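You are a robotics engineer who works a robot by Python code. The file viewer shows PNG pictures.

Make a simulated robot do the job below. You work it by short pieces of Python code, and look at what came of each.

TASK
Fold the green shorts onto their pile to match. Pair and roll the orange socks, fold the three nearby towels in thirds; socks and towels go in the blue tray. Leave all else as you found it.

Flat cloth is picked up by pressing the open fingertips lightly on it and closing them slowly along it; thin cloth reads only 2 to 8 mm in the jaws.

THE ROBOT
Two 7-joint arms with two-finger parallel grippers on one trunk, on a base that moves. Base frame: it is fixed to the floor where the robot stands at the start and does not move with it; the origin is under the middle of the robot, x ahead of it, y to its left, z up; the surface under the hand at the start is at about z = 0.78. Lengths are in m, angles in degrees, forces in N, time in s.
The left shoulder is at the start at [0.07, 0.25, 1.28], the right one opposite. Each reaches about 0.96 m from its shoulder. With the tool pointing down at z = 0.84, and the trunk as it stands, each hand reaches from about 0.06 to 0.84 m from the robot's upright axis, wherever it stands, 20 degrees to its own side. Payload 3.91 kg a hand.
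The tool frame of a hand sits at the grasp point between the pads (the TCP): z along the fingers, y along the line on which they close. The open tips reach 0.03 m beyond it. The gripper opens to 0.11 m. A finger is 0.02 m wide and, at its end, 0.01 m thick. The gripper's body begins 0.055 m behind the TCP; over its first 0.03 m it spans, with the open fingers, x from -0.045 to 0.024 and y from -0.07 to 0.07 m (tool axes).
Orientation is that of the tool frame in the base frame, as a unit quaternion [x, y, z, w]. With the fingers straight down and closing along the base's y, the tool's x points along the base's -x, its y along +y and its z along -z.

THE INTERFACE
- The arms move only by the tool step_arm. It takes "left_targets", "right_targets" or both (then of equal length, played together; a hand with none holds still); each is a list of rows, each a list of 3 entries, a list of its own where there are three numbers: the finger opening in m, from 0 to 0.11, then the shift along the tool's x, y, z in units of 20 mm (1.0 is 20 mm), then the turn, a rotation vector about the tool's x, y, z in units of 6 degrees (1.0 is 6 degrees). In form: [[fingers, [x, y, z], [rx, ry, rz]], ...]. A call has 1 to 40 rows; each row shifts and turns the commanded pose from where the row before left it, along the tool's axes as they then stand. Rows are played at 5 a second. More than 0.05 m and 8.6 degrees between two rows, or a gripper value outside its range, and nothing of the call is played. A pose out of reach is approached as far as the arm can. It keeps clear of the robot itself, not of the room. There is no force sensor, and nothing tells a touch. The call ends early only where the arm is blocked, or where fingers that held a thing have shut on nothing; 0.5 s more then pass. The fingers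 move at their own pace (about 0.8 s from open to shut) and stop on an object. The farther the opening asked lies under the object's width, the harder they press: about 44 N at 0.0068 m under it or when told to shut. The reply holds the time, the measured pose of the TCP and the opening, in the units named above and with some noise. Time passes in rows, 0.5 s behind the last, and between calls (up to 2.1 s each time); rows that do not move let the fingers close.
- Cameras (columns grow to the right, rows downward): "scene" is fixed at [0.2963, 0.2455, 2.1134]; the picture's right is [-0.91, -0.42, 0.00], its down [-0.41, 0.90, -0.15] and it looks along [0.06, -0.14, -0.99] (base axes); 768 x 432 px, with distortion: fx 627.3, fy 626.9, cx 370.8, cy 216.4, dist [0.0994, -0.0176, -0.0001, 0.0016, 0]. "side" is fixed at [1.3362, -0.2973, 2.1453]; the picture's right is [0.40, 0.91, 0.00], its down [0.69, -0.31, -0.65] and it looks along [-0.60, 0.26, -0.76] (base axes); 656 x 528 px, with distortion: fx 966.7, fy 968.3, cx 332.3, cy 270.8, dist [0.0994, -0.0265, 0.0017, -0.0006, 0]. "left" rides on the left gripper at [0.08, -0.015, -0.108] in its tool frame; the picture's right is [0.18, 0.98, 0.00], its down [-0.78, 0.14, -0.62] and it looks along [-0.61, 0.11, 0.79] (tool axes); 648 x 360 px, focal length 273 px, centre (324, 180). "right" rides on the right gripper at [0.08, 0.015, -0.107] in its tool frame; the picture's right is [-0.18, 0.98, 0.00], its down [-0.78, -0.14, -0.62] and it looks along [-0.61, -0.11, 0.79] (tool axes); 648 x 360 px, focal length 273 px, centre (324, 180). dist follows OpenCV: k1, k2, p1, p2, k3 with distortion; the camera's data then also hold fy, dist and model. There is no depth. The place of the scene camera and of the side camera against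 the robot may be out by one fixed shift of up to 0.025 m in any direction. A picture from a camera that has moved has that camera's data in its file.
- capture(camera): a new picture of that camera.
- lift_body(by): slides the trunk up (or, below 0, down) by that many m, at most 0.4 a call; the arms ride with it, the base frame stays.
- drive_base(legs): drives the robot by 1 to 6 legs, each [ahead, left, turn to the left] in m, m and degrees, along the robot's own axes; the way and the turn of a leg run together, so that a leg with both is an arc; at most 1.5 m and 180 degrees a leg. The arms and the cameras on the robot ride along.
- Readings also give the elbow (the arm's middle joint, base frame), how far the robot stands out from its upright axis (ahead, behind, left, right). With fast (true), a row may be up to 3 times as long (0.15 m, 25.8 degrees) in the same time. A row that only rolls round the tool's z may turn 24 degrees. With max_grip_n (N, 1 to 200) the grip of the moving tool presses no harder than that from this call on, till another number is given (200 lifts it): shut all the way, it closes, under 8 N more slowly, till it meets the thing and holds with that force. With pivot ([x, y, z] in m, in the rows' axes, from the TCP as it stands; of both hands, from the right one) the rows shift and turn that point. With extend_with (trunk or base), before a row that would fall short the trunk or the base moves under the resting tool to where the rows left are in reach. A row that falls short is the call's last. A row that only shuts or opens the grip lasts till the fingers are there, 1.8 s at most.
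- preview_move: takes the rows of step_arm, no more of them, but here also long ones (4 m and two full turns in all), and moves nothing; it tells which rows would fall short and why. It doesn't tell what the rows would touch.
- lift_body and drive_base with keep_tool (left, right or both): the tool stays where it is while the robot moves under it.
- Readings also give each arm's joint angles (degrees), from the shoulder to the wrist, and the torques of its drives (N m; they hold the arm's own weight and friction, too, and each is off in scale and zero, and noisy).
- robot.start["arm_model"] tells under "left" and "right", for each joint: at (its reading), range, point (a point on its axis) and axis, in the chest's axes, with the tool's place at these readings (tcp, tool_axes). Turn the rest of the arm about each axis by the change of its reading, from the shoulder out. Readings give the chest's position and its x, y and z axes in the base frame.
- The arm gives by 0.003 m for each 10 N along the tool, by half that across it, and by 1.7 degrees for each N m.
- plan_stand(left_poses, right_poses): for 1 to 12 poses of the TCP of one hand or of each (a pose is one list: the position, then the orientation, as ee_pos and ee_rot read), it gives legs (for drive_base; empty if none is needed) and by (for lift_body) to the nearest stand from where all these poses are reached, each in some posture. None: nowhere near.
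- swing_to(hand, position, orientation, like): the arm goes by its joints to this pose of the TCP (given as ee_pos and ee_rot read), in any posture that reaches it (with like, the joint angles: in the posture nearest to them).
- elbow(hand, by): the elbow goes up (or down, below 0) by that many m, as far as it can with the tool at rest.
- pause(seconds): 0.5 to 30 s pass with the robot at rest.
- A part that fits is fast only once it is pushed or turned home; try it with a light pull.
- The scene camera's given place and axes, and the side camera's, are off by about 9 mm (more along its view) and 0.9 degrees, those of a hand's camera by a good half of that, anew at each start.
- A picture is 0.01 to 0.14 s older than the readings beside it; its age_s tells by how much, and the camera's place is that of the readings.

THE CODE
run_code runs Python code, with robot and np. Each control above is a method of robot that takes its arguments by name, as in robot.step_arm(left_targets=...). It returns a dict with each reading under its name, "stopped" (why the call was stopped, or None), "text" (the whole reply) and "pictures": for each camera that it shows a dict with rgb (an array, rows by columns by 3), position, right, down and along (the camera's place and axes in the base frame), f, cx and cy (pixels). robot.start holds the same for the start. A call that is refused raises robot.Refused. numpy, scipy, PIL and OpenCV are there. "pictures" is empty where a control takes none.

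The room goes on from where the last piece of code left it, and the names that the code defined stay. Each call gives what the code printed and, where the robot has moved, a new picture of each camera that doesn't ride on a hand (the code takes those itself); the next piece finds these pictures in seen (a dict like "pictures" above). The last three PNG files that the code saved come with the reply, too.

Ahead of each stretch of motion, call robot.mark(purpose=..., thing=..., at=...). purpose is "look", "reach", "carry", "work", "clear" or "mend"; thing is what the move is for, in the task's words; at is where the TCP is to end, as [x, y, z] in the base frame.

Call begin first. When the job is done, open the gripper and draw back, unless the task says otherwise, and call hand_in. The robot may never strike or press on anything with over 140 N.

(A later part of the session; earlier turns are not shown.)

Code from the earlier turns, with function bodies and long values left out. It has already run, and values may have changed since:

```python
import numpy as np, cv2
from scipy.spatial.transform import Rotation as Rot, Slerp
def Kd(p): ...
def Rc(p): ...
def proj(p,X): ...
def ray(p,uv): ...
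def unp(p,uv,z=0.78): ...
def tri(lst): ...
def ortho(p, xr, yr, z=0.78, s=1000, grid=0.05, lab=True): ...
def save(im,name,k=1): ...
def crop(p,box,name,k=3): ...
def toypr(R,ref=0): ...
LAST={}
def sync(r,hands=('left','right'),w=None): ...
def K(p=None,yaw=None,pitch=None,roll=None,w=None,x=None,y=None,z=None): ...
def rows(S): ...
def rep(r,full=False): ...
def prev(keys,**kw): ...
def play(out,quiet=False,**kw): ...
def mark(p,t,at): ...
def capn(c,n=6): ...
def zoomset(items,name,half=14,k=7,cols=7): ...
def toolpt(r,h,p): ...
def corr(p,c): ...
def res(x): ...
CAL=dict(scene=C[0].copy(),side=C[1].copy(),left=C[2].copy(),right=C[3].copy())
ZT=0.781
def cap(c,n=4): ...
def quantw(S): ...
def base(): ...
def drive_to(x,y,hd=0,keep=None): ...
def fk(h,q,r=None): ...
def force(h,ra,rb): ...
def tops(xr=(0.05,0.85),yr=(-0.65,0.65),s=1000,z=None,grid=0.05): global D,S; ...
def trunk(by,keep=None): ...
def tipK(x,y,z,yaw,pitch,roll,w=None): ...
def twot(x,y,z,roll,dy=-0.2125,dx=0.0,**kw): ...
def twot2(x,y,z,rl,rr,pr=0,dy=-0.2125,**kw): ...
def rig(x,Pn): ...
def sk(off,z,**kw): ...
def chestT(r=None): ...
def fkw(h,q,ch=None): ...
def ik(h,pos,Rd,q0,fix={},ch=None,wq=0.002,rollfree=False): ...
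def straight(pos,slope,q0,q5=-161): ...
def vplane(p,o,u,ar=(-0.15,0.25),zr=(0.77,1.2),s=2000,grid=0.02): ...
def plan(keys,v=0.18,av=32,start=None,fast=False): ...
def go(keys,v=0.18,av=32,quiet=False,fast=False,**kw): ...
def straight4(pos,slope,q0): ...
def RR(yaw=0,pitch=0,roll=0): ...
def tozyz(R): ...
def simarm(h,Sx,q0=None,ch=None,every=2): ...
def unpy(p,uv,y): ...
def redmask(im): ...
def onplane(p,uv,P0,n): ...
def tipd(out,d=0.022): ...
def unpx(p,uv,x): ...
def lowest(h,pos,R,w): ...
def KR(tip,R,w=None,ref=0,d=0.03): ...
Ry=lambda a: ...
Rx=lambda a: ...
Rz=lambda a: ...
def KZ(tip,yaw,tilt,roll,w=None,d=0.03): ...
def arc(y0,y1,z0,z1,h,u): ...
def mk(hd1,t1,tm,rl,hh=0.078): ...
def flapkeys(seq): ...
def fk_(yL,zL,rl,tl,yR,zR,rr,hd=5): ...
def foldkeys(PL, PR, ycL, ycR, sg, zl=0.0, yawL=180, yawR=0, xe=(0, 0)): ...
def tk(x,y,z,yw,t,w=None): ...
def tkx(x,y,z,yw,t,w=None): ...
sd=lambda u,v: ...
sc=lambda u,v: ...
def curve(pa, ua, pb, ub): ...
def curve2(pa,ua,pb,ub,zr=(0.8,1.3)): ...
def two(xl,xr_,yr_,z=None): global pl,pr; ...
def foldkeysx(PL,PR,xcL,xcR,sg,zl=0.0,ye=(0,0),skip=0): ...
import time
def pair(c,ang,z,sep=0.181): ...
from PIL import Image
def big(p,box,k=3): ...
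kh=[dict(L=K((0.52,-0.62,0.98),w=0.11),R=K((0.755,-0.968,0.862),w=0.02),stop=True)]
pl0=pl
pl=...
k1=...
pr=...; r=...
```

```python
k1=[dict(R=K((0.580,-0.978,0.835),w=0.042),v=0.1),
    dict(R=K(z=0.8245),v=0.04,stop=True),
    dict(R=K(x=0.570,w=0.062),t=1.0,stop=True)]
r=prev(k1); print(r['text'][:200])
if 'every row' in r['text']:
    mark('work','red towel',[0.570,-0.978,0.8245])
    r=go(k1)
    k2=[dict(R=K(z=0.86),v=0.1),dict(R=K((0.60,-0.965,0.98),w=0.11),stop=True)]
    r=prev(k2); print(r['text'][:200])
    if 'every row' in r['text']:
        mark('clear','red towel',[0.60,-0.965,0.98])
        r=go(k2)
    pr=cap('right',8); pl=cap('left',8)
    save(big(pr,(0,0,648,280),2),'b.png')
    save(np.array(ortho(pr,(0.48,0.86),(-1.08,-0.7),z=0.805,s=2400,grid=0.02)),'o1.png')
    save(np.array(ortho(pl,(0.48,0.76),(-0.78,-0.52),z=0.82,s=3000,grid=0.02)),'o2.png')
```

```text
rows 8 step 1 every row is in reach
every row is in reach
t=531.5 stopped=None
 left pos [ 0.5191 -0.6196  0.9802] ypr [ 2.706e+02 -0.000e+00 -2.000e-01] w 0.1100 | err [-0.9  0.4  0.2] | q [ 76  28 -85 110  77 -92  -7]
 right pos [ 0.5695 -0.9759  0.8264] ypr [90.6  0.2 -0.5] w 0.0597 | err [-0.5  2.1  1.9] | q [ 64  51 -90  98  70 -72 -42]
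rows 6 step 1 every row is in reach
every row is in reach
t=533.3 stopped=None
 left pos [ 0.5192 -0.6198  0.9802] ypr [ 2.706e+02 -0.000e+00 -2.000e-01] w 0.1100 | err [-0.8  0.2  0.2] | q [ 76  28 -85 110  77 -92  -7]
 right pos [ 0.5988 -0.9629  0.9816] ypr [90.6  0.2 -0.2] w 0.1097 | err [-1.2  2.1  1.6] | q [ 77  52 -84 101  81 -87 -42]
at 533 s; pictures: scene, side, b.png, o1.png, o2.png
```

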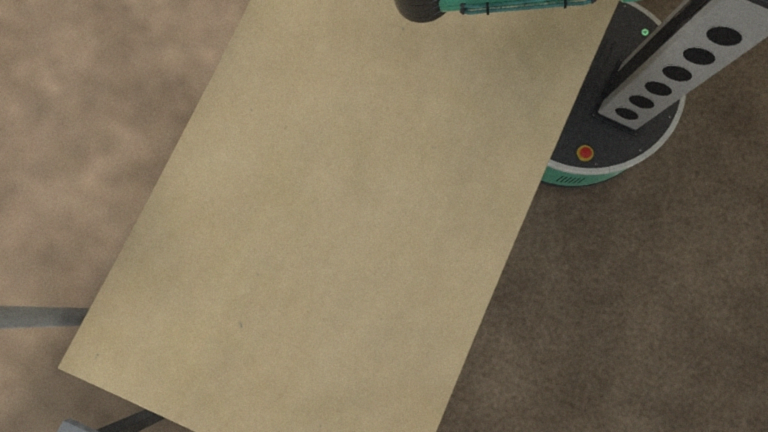

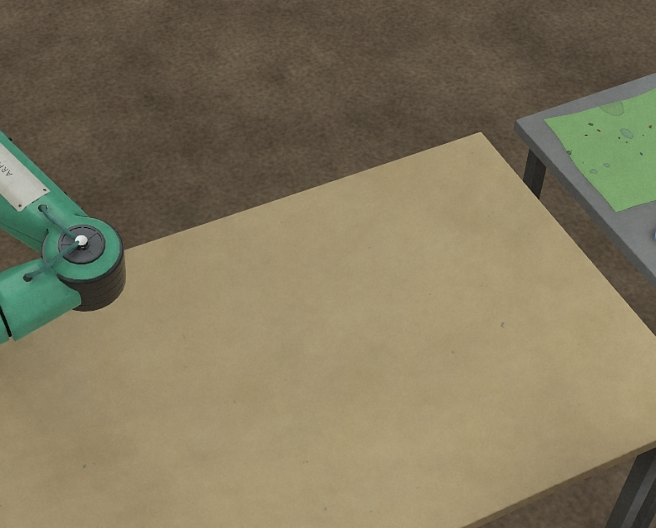

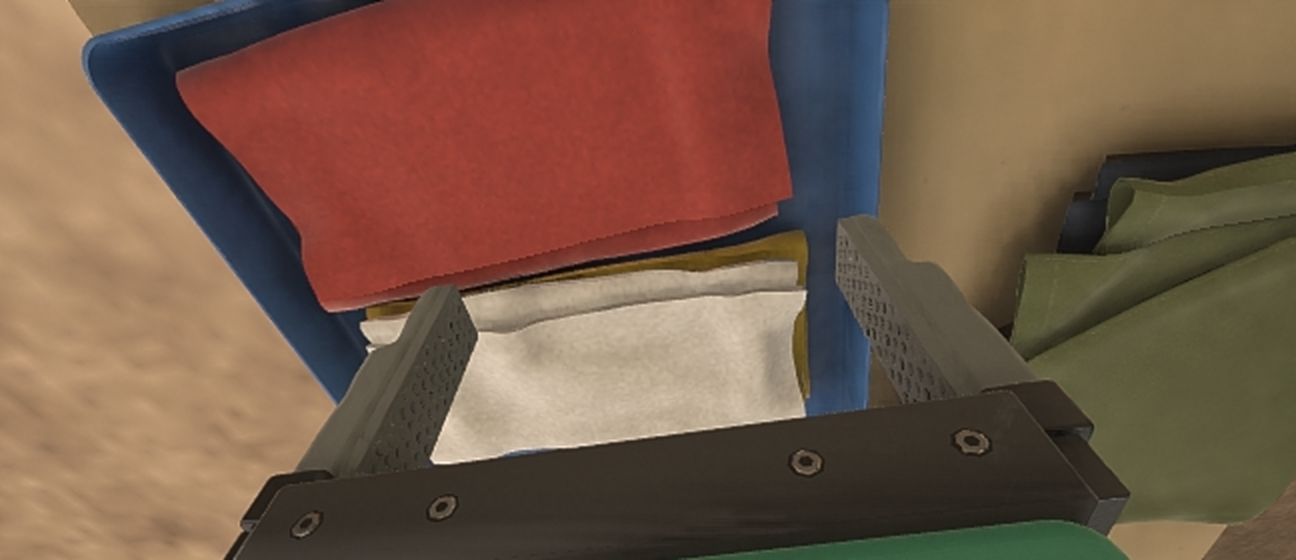

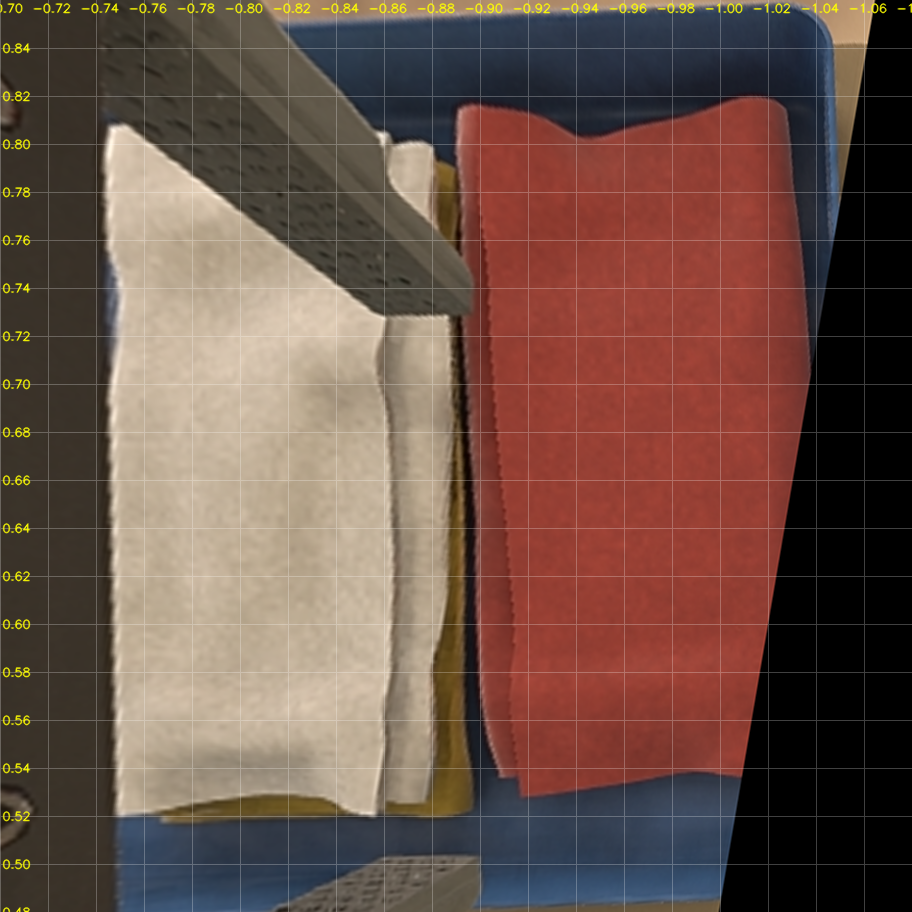

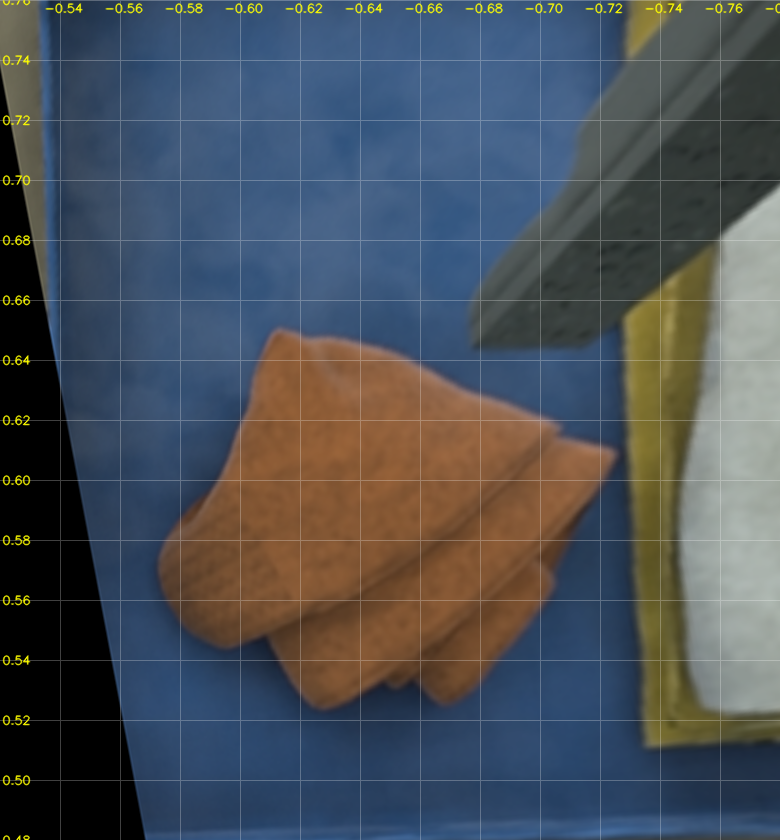

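```python
ps=robot.start['pictures']; print(ps.keys())
q=corr(dict(ps['scene']),CAL['scene'])
save(ortho(q,(0.05,0.85),(-0.65,0.65),z=ZT+.005,s=1000,grid=0.05),'o1.png')
save(big(pl,(290,10,490,200),5),'a.png')
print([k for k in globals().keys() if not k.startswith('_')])
import glob,os; print(sorted(glob.glob('*.png'),key=os.path.getmtime))
```

```text
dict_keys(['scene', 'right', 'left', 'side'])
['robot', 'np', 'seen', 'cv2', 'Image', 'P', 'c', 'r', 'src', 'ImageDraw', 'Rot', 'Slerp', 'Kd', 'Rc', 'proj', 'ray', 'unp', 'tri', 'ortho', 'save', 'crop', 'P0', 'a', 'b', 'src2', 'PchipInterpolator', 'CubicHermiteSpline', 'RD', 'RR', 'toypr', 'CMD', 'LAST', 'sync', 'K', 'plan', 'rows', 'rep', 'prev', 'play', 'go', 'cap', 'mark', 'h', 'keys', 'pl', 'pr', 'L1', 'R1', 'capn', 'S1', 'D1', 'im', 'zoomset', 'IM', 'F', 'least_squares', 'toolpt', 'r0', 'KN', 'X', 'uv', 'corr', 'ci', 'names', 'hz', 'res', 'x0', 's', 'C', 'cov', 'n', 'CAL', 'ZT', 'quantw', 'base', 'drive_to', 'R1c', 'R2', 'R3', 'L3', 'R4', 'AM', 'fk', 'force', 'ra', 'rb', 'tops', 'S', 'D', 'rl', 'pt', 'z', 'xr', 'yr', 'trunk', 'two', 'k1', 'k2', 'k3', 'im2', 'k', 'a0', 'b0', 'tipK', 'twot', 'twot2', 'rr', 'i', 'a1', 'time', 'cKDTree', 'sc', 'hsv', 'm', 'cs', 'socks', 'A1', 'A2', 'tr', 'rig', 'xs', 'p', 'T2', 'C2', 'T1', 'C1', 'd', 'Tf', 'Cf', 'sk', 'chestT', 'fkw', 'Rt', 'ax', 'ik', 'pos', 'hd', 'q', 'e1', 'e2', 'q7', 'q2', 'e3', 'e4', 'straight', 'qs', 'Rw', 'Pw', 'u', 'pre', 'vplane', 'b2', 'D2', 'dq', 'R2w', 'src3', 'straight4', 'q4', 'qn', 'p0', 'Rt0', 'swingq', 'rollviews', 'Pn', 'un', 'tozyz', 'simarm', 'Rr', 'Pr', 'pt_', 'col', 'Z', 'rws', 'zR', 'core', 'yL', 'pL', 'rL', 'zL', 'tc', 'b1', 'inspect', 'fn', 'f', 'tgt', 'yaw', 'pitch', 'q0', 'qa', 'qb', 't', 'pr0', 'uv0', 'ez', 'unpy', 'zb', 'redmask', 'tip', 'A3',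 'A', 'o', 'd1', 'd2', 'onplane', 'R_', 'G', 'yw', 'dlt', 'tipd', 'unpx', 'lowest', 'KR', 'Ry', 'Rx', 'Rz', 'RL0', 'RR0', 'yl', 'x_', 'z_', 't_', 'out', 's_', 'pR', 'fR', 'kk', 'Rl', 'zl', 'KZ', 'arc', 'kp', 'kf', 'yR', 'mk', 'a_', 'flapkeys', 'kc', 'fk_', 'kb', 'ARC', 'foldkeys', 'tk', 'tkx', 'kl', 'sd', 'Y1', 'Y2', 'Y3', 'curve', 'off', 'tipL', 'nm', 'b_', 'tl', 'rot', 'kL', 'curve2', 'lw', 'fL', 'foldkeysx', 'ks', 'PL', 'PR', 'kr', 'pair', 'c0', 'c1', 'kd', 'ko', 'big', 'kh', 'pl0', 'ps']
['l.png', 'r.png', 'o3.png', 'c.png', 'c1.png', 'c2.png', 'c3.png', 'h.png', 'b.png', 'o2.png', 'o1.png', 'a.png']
at 533 s; pictures: o1.png, a.png
```

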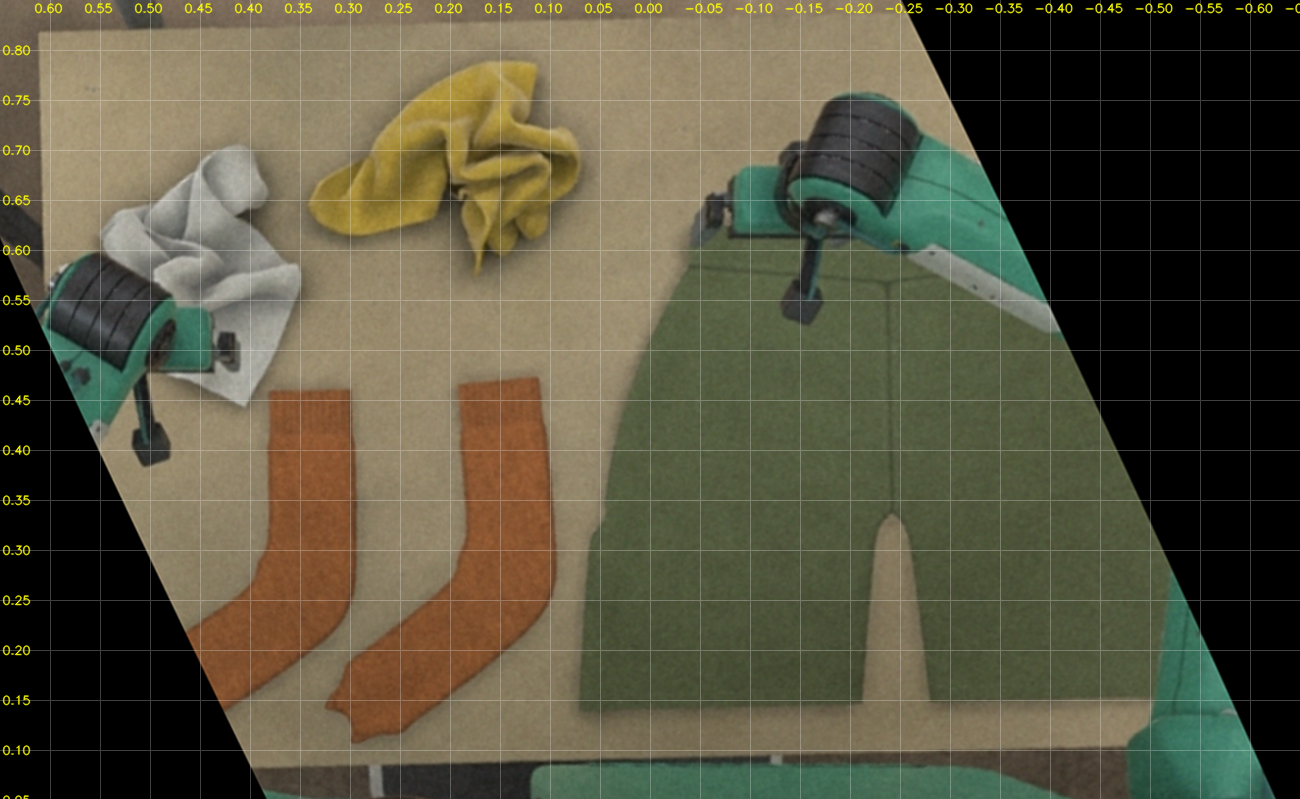

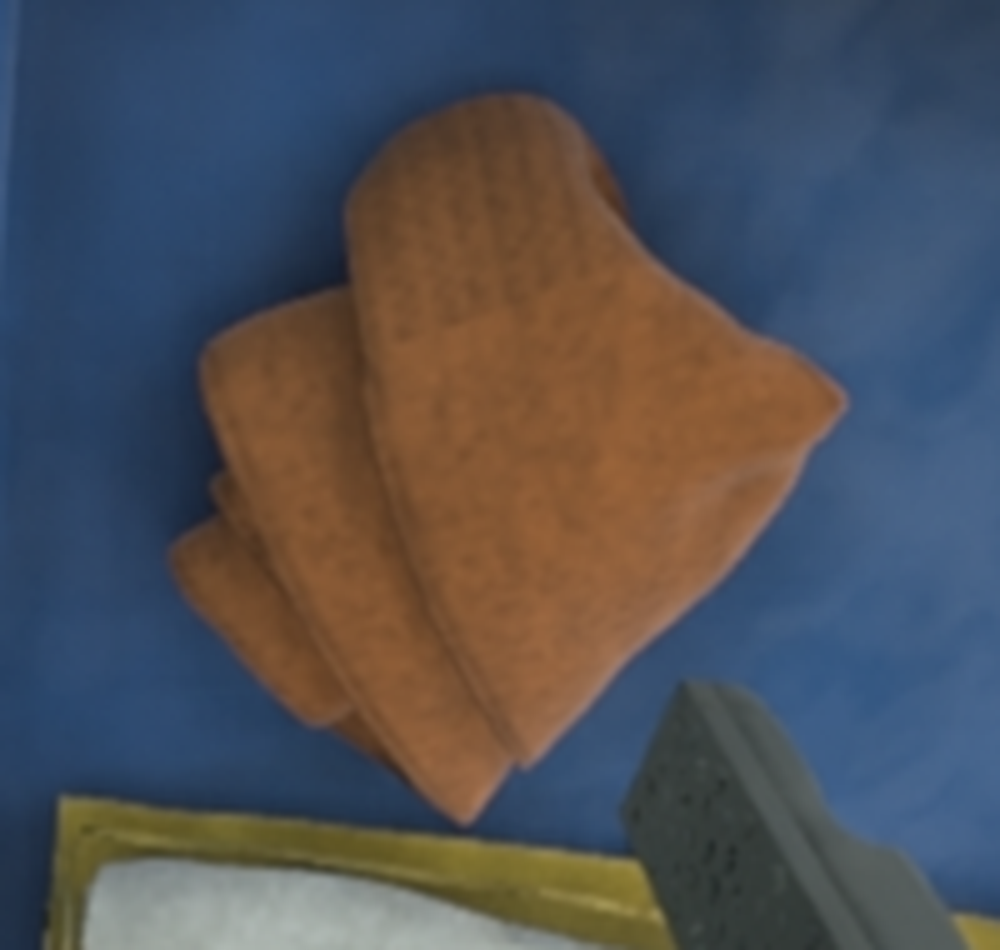

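```python
for nm in ['core','Pn','un','Pr','Pw','zR','yL','pL','rL','zL','tc','q4','qn','qs','q7','u','T1','C1','T2','C2','Tf','Cf']:
    print(nm, np.round(globals()[nm],3) if isinstance(globals()[nm],(np.ndarray,list,tuple,float)) else type(globals()[nm]))
for n_ in ['l.png','r.png','o3.png','c.png','c1.png','c2.png','c3.png']:
    print(n_,Image.open(n_).size,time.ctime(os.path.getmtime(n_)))
```

```text
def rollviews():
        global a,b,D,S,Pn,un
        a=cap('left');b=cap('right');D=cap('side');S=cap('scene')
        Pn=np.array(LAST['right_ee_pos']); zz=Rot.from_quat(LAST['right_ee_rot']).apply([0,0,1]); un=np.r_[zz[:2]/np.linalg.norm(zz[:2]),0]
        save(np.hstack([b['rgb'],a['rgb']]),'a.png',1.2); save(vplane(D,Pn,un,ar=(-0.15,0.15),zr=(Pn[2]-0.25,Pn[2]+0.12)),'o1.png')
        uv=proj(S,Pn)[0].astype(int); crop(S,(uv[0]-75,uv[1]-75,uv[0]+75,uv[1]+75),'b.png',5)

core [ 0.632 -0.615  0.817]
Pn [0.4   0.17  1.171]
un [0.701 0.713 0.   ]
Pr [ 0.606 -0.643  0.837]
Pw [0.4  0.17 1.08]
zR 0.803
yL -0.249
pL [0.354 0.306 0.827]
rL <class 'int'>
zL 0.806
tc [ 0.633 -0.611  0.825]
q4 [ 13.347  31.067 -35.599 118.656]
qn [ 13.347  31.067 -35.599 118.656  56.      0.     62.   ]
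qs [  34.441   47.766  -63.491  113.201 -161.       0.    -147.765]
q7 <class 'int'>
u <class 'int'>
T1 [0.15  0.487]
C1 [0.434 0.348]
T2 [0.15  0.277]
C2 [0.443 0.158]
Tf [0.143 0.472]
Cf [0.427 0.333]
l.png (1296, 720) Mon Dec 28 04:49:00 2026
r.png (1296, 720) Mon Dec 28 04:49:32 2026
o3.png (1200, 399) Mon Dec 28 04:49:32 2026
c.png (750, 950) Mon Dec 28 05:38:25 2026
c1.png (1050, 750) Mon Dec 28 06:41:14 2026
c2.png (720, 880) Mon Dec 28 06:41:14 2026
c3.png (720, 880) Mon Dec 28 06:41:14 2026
at 533 s; pictures: none, as the robot has not moved
```

```python
def lookpose(h,tgt,az,el,dist,tilt):
    d=np.array([np.cos(np.radians(az)),np.sin(np.radians(az)),0.])   # horizontal direction from target to camera
    cam=np.array(tgt)+dist*(np.sin(np.radians(el))*d+np.cos(np.radians(el))*np.array([0,0,1.]))
    t=np.radians(tilt); zt=-np.sin(t)*d-np.cos(t)*np.array([0,0,1.]); xt=np.cos(t)*d-np.sin(t)*np.array([0,0,1.]); yt=np.cross(zt,xt)
    R=Rot.from_matrix(np.c_[xt,yt,zt]); off=np.array([0.08,-0.015 if h=='left' else 0.015,-0.108])
    tcp=cam-R.apply(off); return tcp,R,cam
tg=(0.59,-0.645,0.82)
tl_,Rl_,cl_=lookpose('left',tg,56,55,0.27,30)
tr_,Rr_,cr_=lookpose('right',tg,236,48,0.36,24)
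print(tl_,cl_,tr_,cr_)
kL_=KR(tl_+Rl_.apply([0,0,0.03]),Rl_,w=0.11,ref=270); kR_=KR(tr_+Rr_.apply([0,0,0.03]),Rr_,w=0.11,ref=90)
print(kL_,kR_)
kv=[dict(L=kL_,R=kR_,stop=True)]
out=plan(kv); r=prev(kv); print(r['text'][:300])
for h in ('left','right'): simarm(h,out[h]); print([lowest(h,s_[:3],RR(*s_[3:6]),s_[6]) for s_ in out[h]][-1])
print(np.linalg.norm(out['left'][:,:3]-out['right'][:,:3],axis=1).round(3))
```

```text
[ 0.65717441 -0.57223422  0.92133489] [ 0.71367728 -0.46164089  0.97486564] [ 0.51826532 -0.77817541  0.99476304] [ 0.44039793 -0.86679419  1.06088702]
[ 6.57174409e-01 -5.72234218e-01  9.21334894e-01  2.36000000e+02
  3.00000000e+01  0.00000000e+00  1.10000000e-01] [ 0.51826532 -0.77817541  0.99476304 56.         24.          0.
  0.11      ]
rows 8 step 1 every row is in reach
every row is in reach
0 [ 76  28 -85 110  77 -92  -8] elbow [ 0.45 -0.26  1.16] err 0.000 0.0
2 [ 74  31 -84 106  78 -86 -21] elbow [ 0.44 -0.24  1.15] err 0.000 0.0
4 [ 70  33 -81  98  84 -79 -44] elbow [ 0.42 -0.22  1.14] err 0.000 0.0
6 [ 67  32 -77  84  93 -79 -68] elbow [ 0.42 -0.23  1.12] err 0.000 0.0
8 [ 66  29 -75  73  99 -83 -83] elbow [ 0.43 -0.25  1.11] err 0.000 0.0
(np.float64(0.8904), np.float64(0.957), np.float64(0.95))
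0 [ 77  51 -84 100  81 -88 -43] elbow [ 0.34 -1.23  1.19] err 0.000 0.0
2 [ 76  50 -82 104  83 -85 -32] elbow [ 0.34 -1.22  1.18] err 0.000 0.0
4 [ 73  49 -80 111  82 -79 -14] elbow [ 0.34 -1.22  1.17] err 0.000 0.0
6 [ 70  47 -79 118  75 -74   5] elbow [ 0.35 -1.21  1.15] err 0.000 0.0
8 [ 68  44 -78 122  67 -72  19] elbow [ 0.36 -1.19  1.14] err 0.000 0.0
(np.float64(0.9633), np.float64(1.035), np.float64(1.036))
[0.354 0.34  0.321 0.299 0.279 0.266 0.259 0.258 0.259]
at 533 s; pictures: scene, side
```

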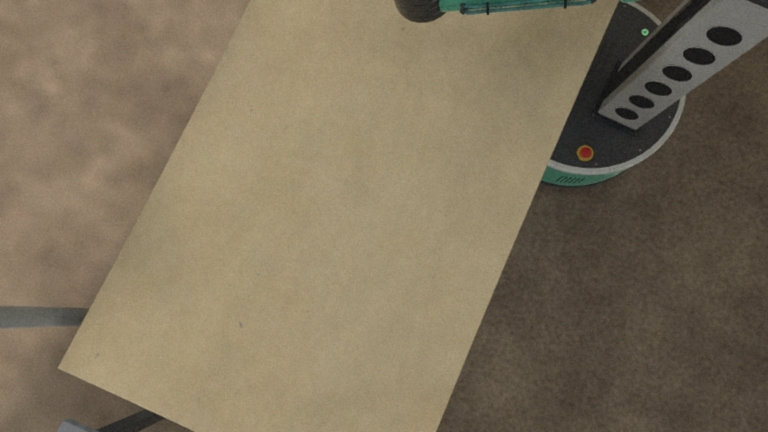

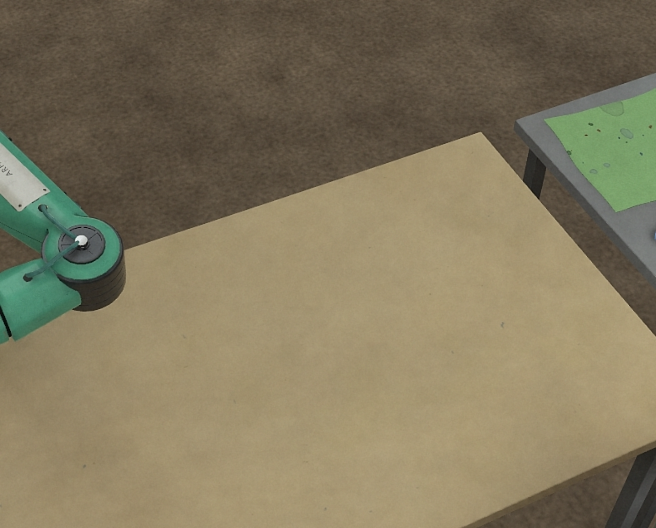

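```python
print(LAST['stands out'],LAST['right_elbow'])
plA=pl
mark('look','orange socks',[0.657,-0.572,0.921])
r=go(kv)
pl=cap('left',10); pr=cap('right',10)
for p_,nm in ((pl,'a.png'),(pr,'b.png')):
    u_=proj(p_,np.array(tg))[0].astype(int); print(u_)
    save(big(p_,(max(0,u_[0]-130),max(0,u_[1]-100),u_[0]+130,u_[1]+100),4),nm)
save(np.vstack([pl['rgb'],pr['rgb']]),'h.png')
```

```text
[0.66, 0.29, 0.49, 0.63] [0.333, -1.2259, 1.1911]
t=535.9 stopped=None
 left pos [ 0.6565 -0.5709  0.9218] ypr [236.2  30.1  -0. ] w 0.1100 | err [-0.7  1.3  0.5] | q [ 67  30 -76  75 100 -82 -82]
 right pos [ 0.5175 -0.7767  0.9945] ypr [56.2 24.   0. ] w 0.1097 | err [-0.8  1.5 -0.3] | q [ 70  45 -80 123  68 -72  20]
[305 113]
[342 107]
at 536 s; pictures: scene, side, a.png, b.png, h.png
```

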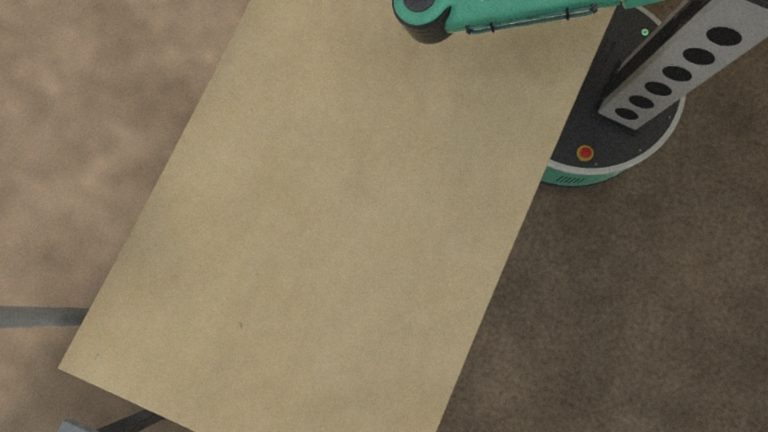

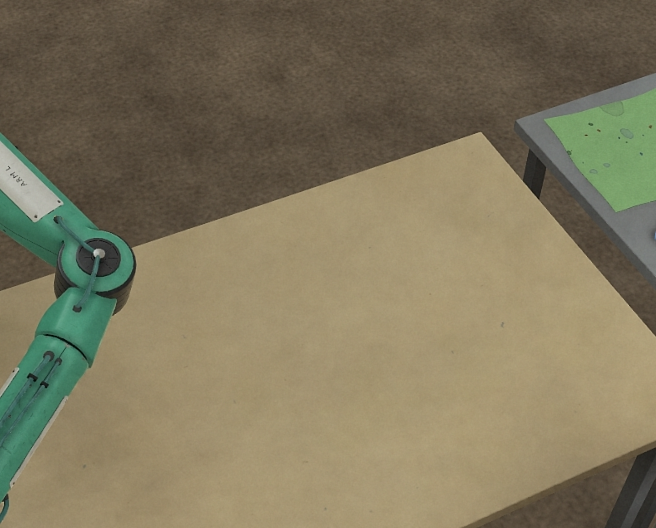

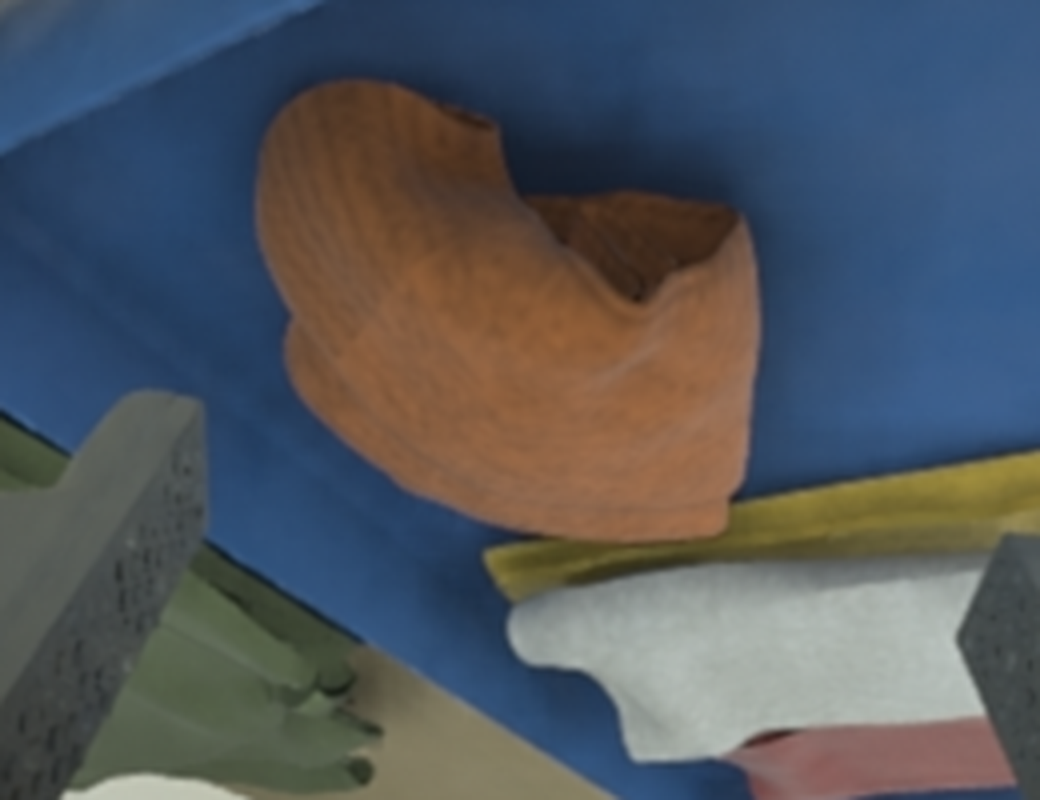

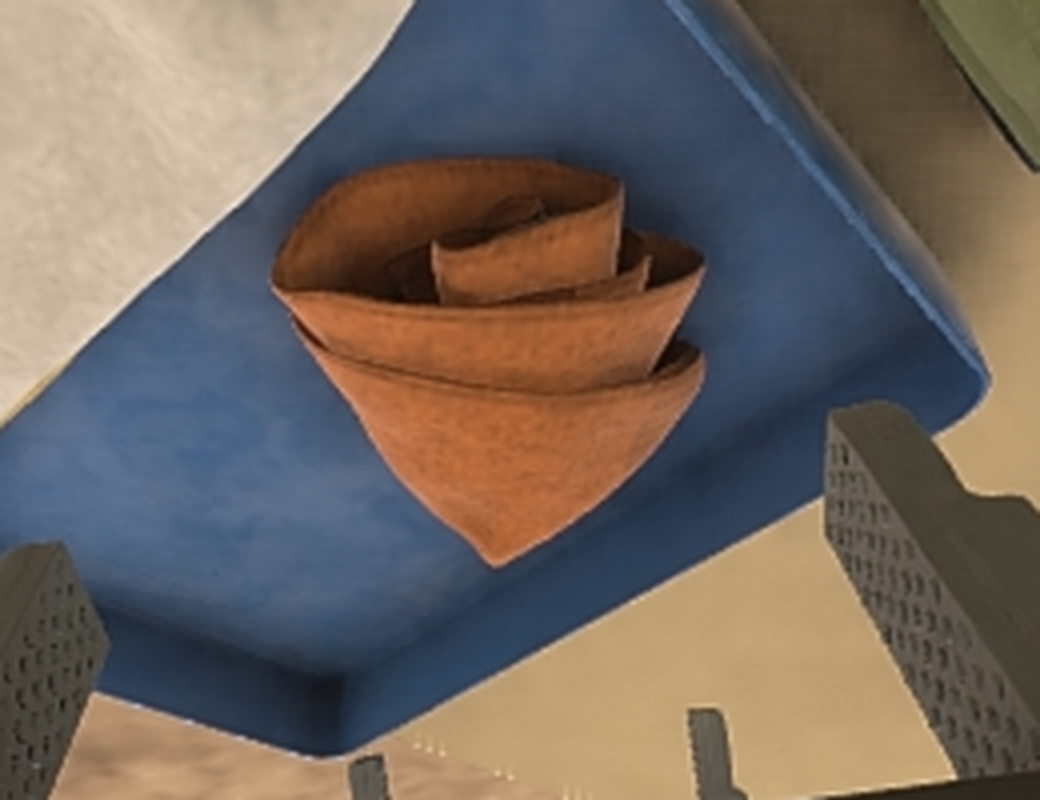

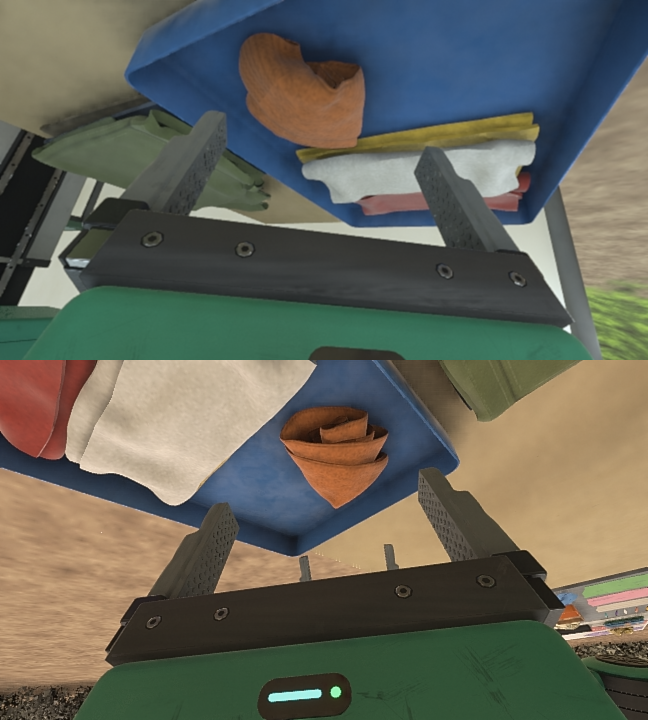

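```python
kz=[dict(L=K((0.50,-0.50,1.04),yaw=245,pitch=22,roll=0,w=0.11),R=K((0.50,-0.82,1.06),yaw=60,pitch=18,roll=0,w=0.11),stop=True)]
out=plan(kz); r=prev(kz); print(r['text'][:300])
for h in ('left','right'): simarm(h,out[h],every=3)
if 'every row' in r['text']:
    mark('clear','blue tray',[0.50,-0.50,1.04])
    r=go(kz)
    pl=cap('left',8); pr=cap('right',8)
    save(big(pl,(0,0,648,360),2),'a.png'); save(big(pr,(0,0,648,360),2),'b.png')
    save(ortho(pl,(0.1,0.87),(-1.1,-0.45),z=0.825,s=1200),'o1.png')
```

```text
rows 6 step 1 every row is in reach
every row is in reach
0 [ 67  29 -76  73 100 -82 -83] elbow [ 0.43 -0.25  1.11] err 0.000 0.0
3 [ 69  42 -75  98  98 -82 -66] elbow [ 0.39 -0.17  1.14] err 0.000 0.0
6 [ 72  53 -73 117  99 -83 -52] elbow [ 0.34 -0.12  1.17] err 0.000 0.0
0 [ 70  44 -80 122  68 -71  20] elbow [ 0.36 -1.19  1.15] err 0.000 0.0
3 [ 74  47 -78 124  75 -76  17] elbow [ 0.35 -1.21  1.17] err 0.000 0.0
6 [ 77  49 -76 125  81 -81  13] elbow [ 0.35 -1.22  1.19] err 0.000 0.0
t=537.6 stopped=None
 left pos [ 0.4997 -0.4985  1.0405] ypr [ 2.452e+02  2.200e+01 -1.000e-01] w 0.1100 | err [-0.3  1.5  0.5] | q [ 72  53 -73 118  99 -84 -52]
 right pos [ 0.4989 -0.8177  1.0607] ypr [60.  17.8 -0.2] w 0.1097 | err [-1.1  2.3  0.7] | q [ 77  49 -76 126  81 -81  14]
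at 538 s; pictures: scene, side, a.png, b.png, o1.png
```

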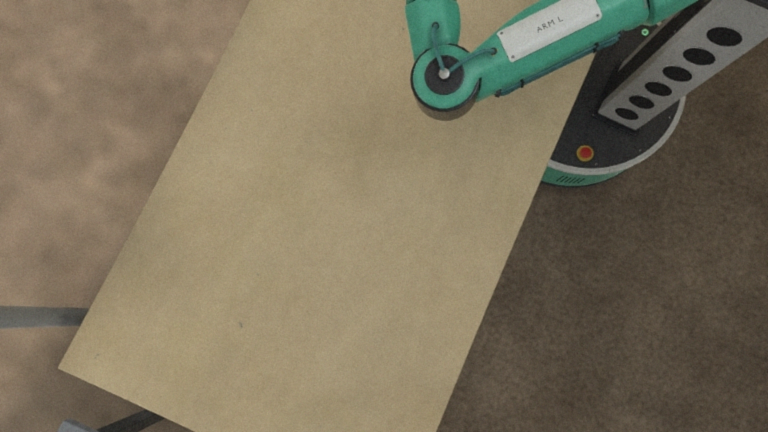

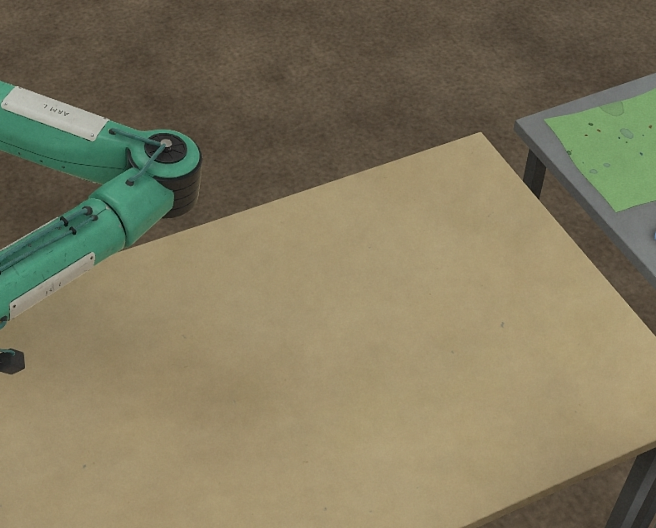

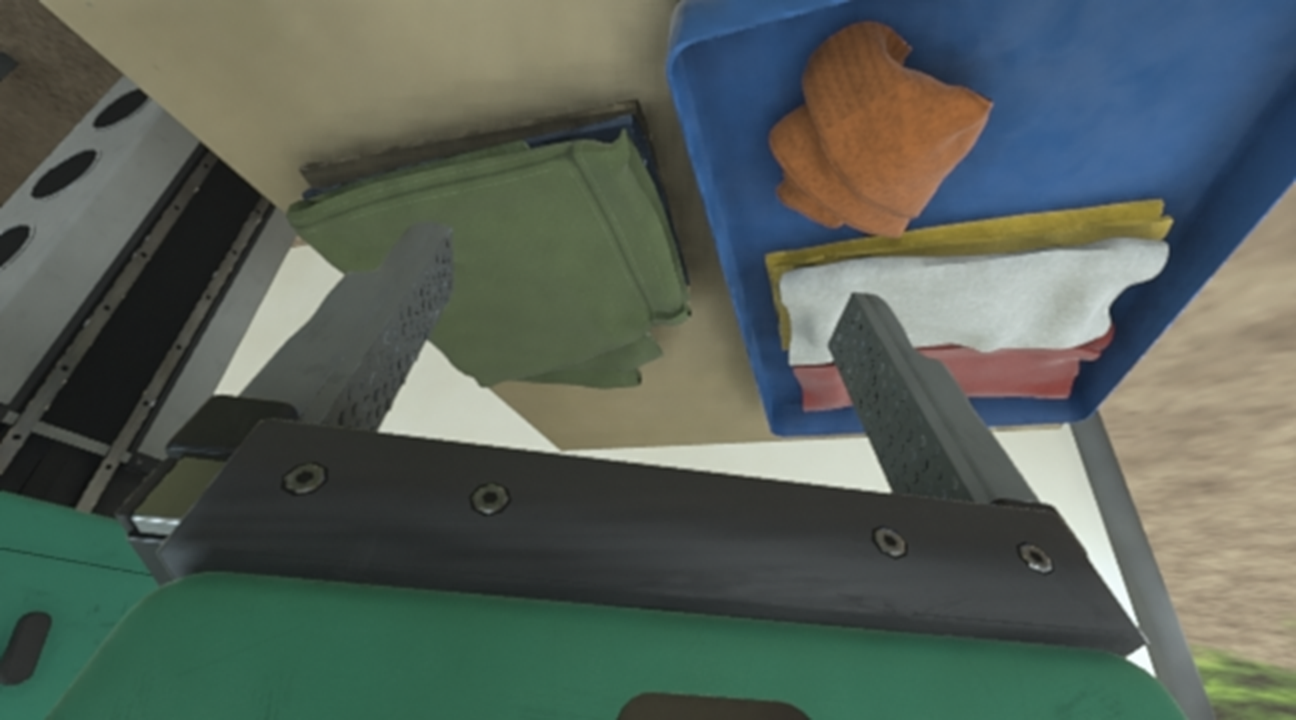

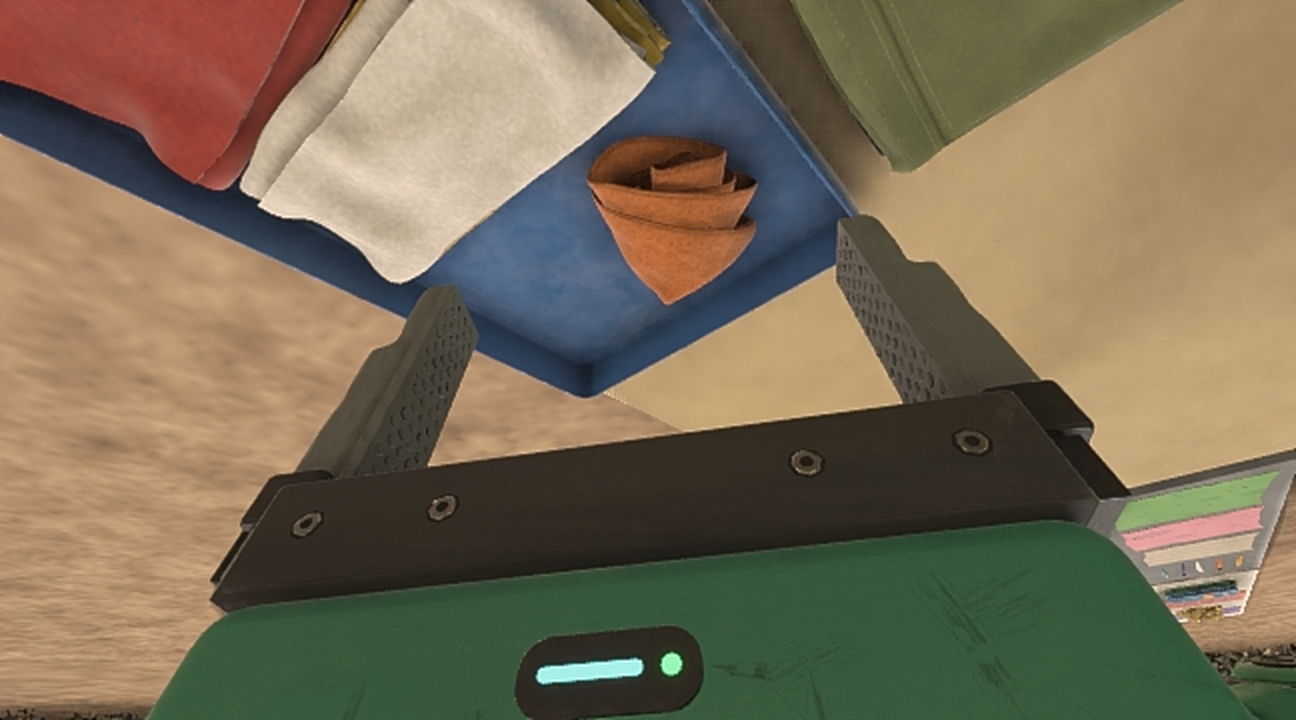

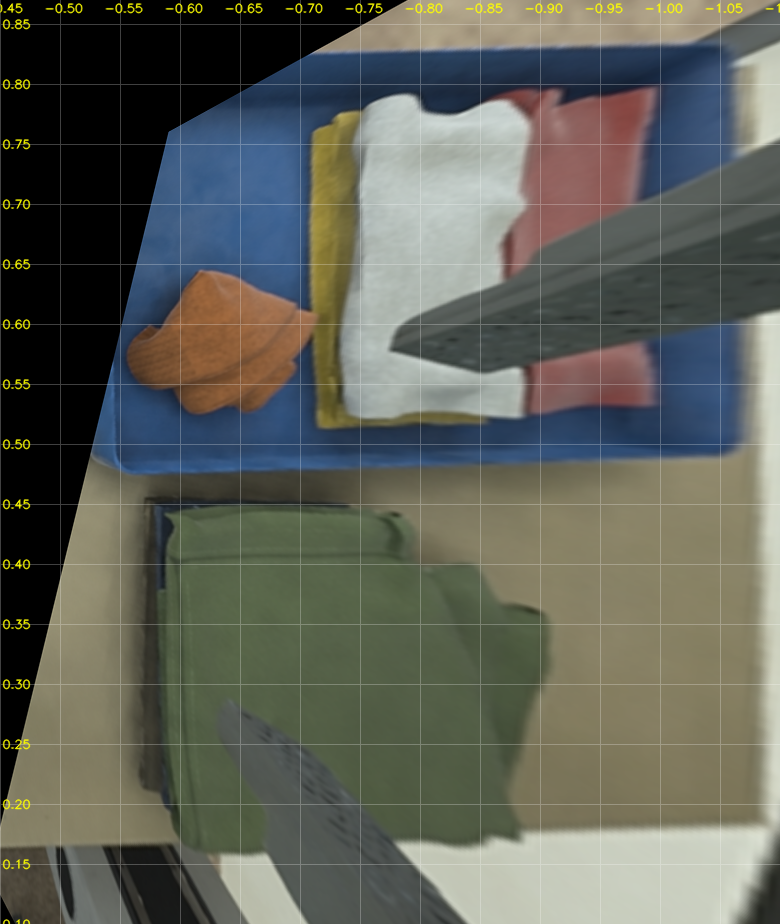

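Request:
hand_in()

```text
Handed in.
```

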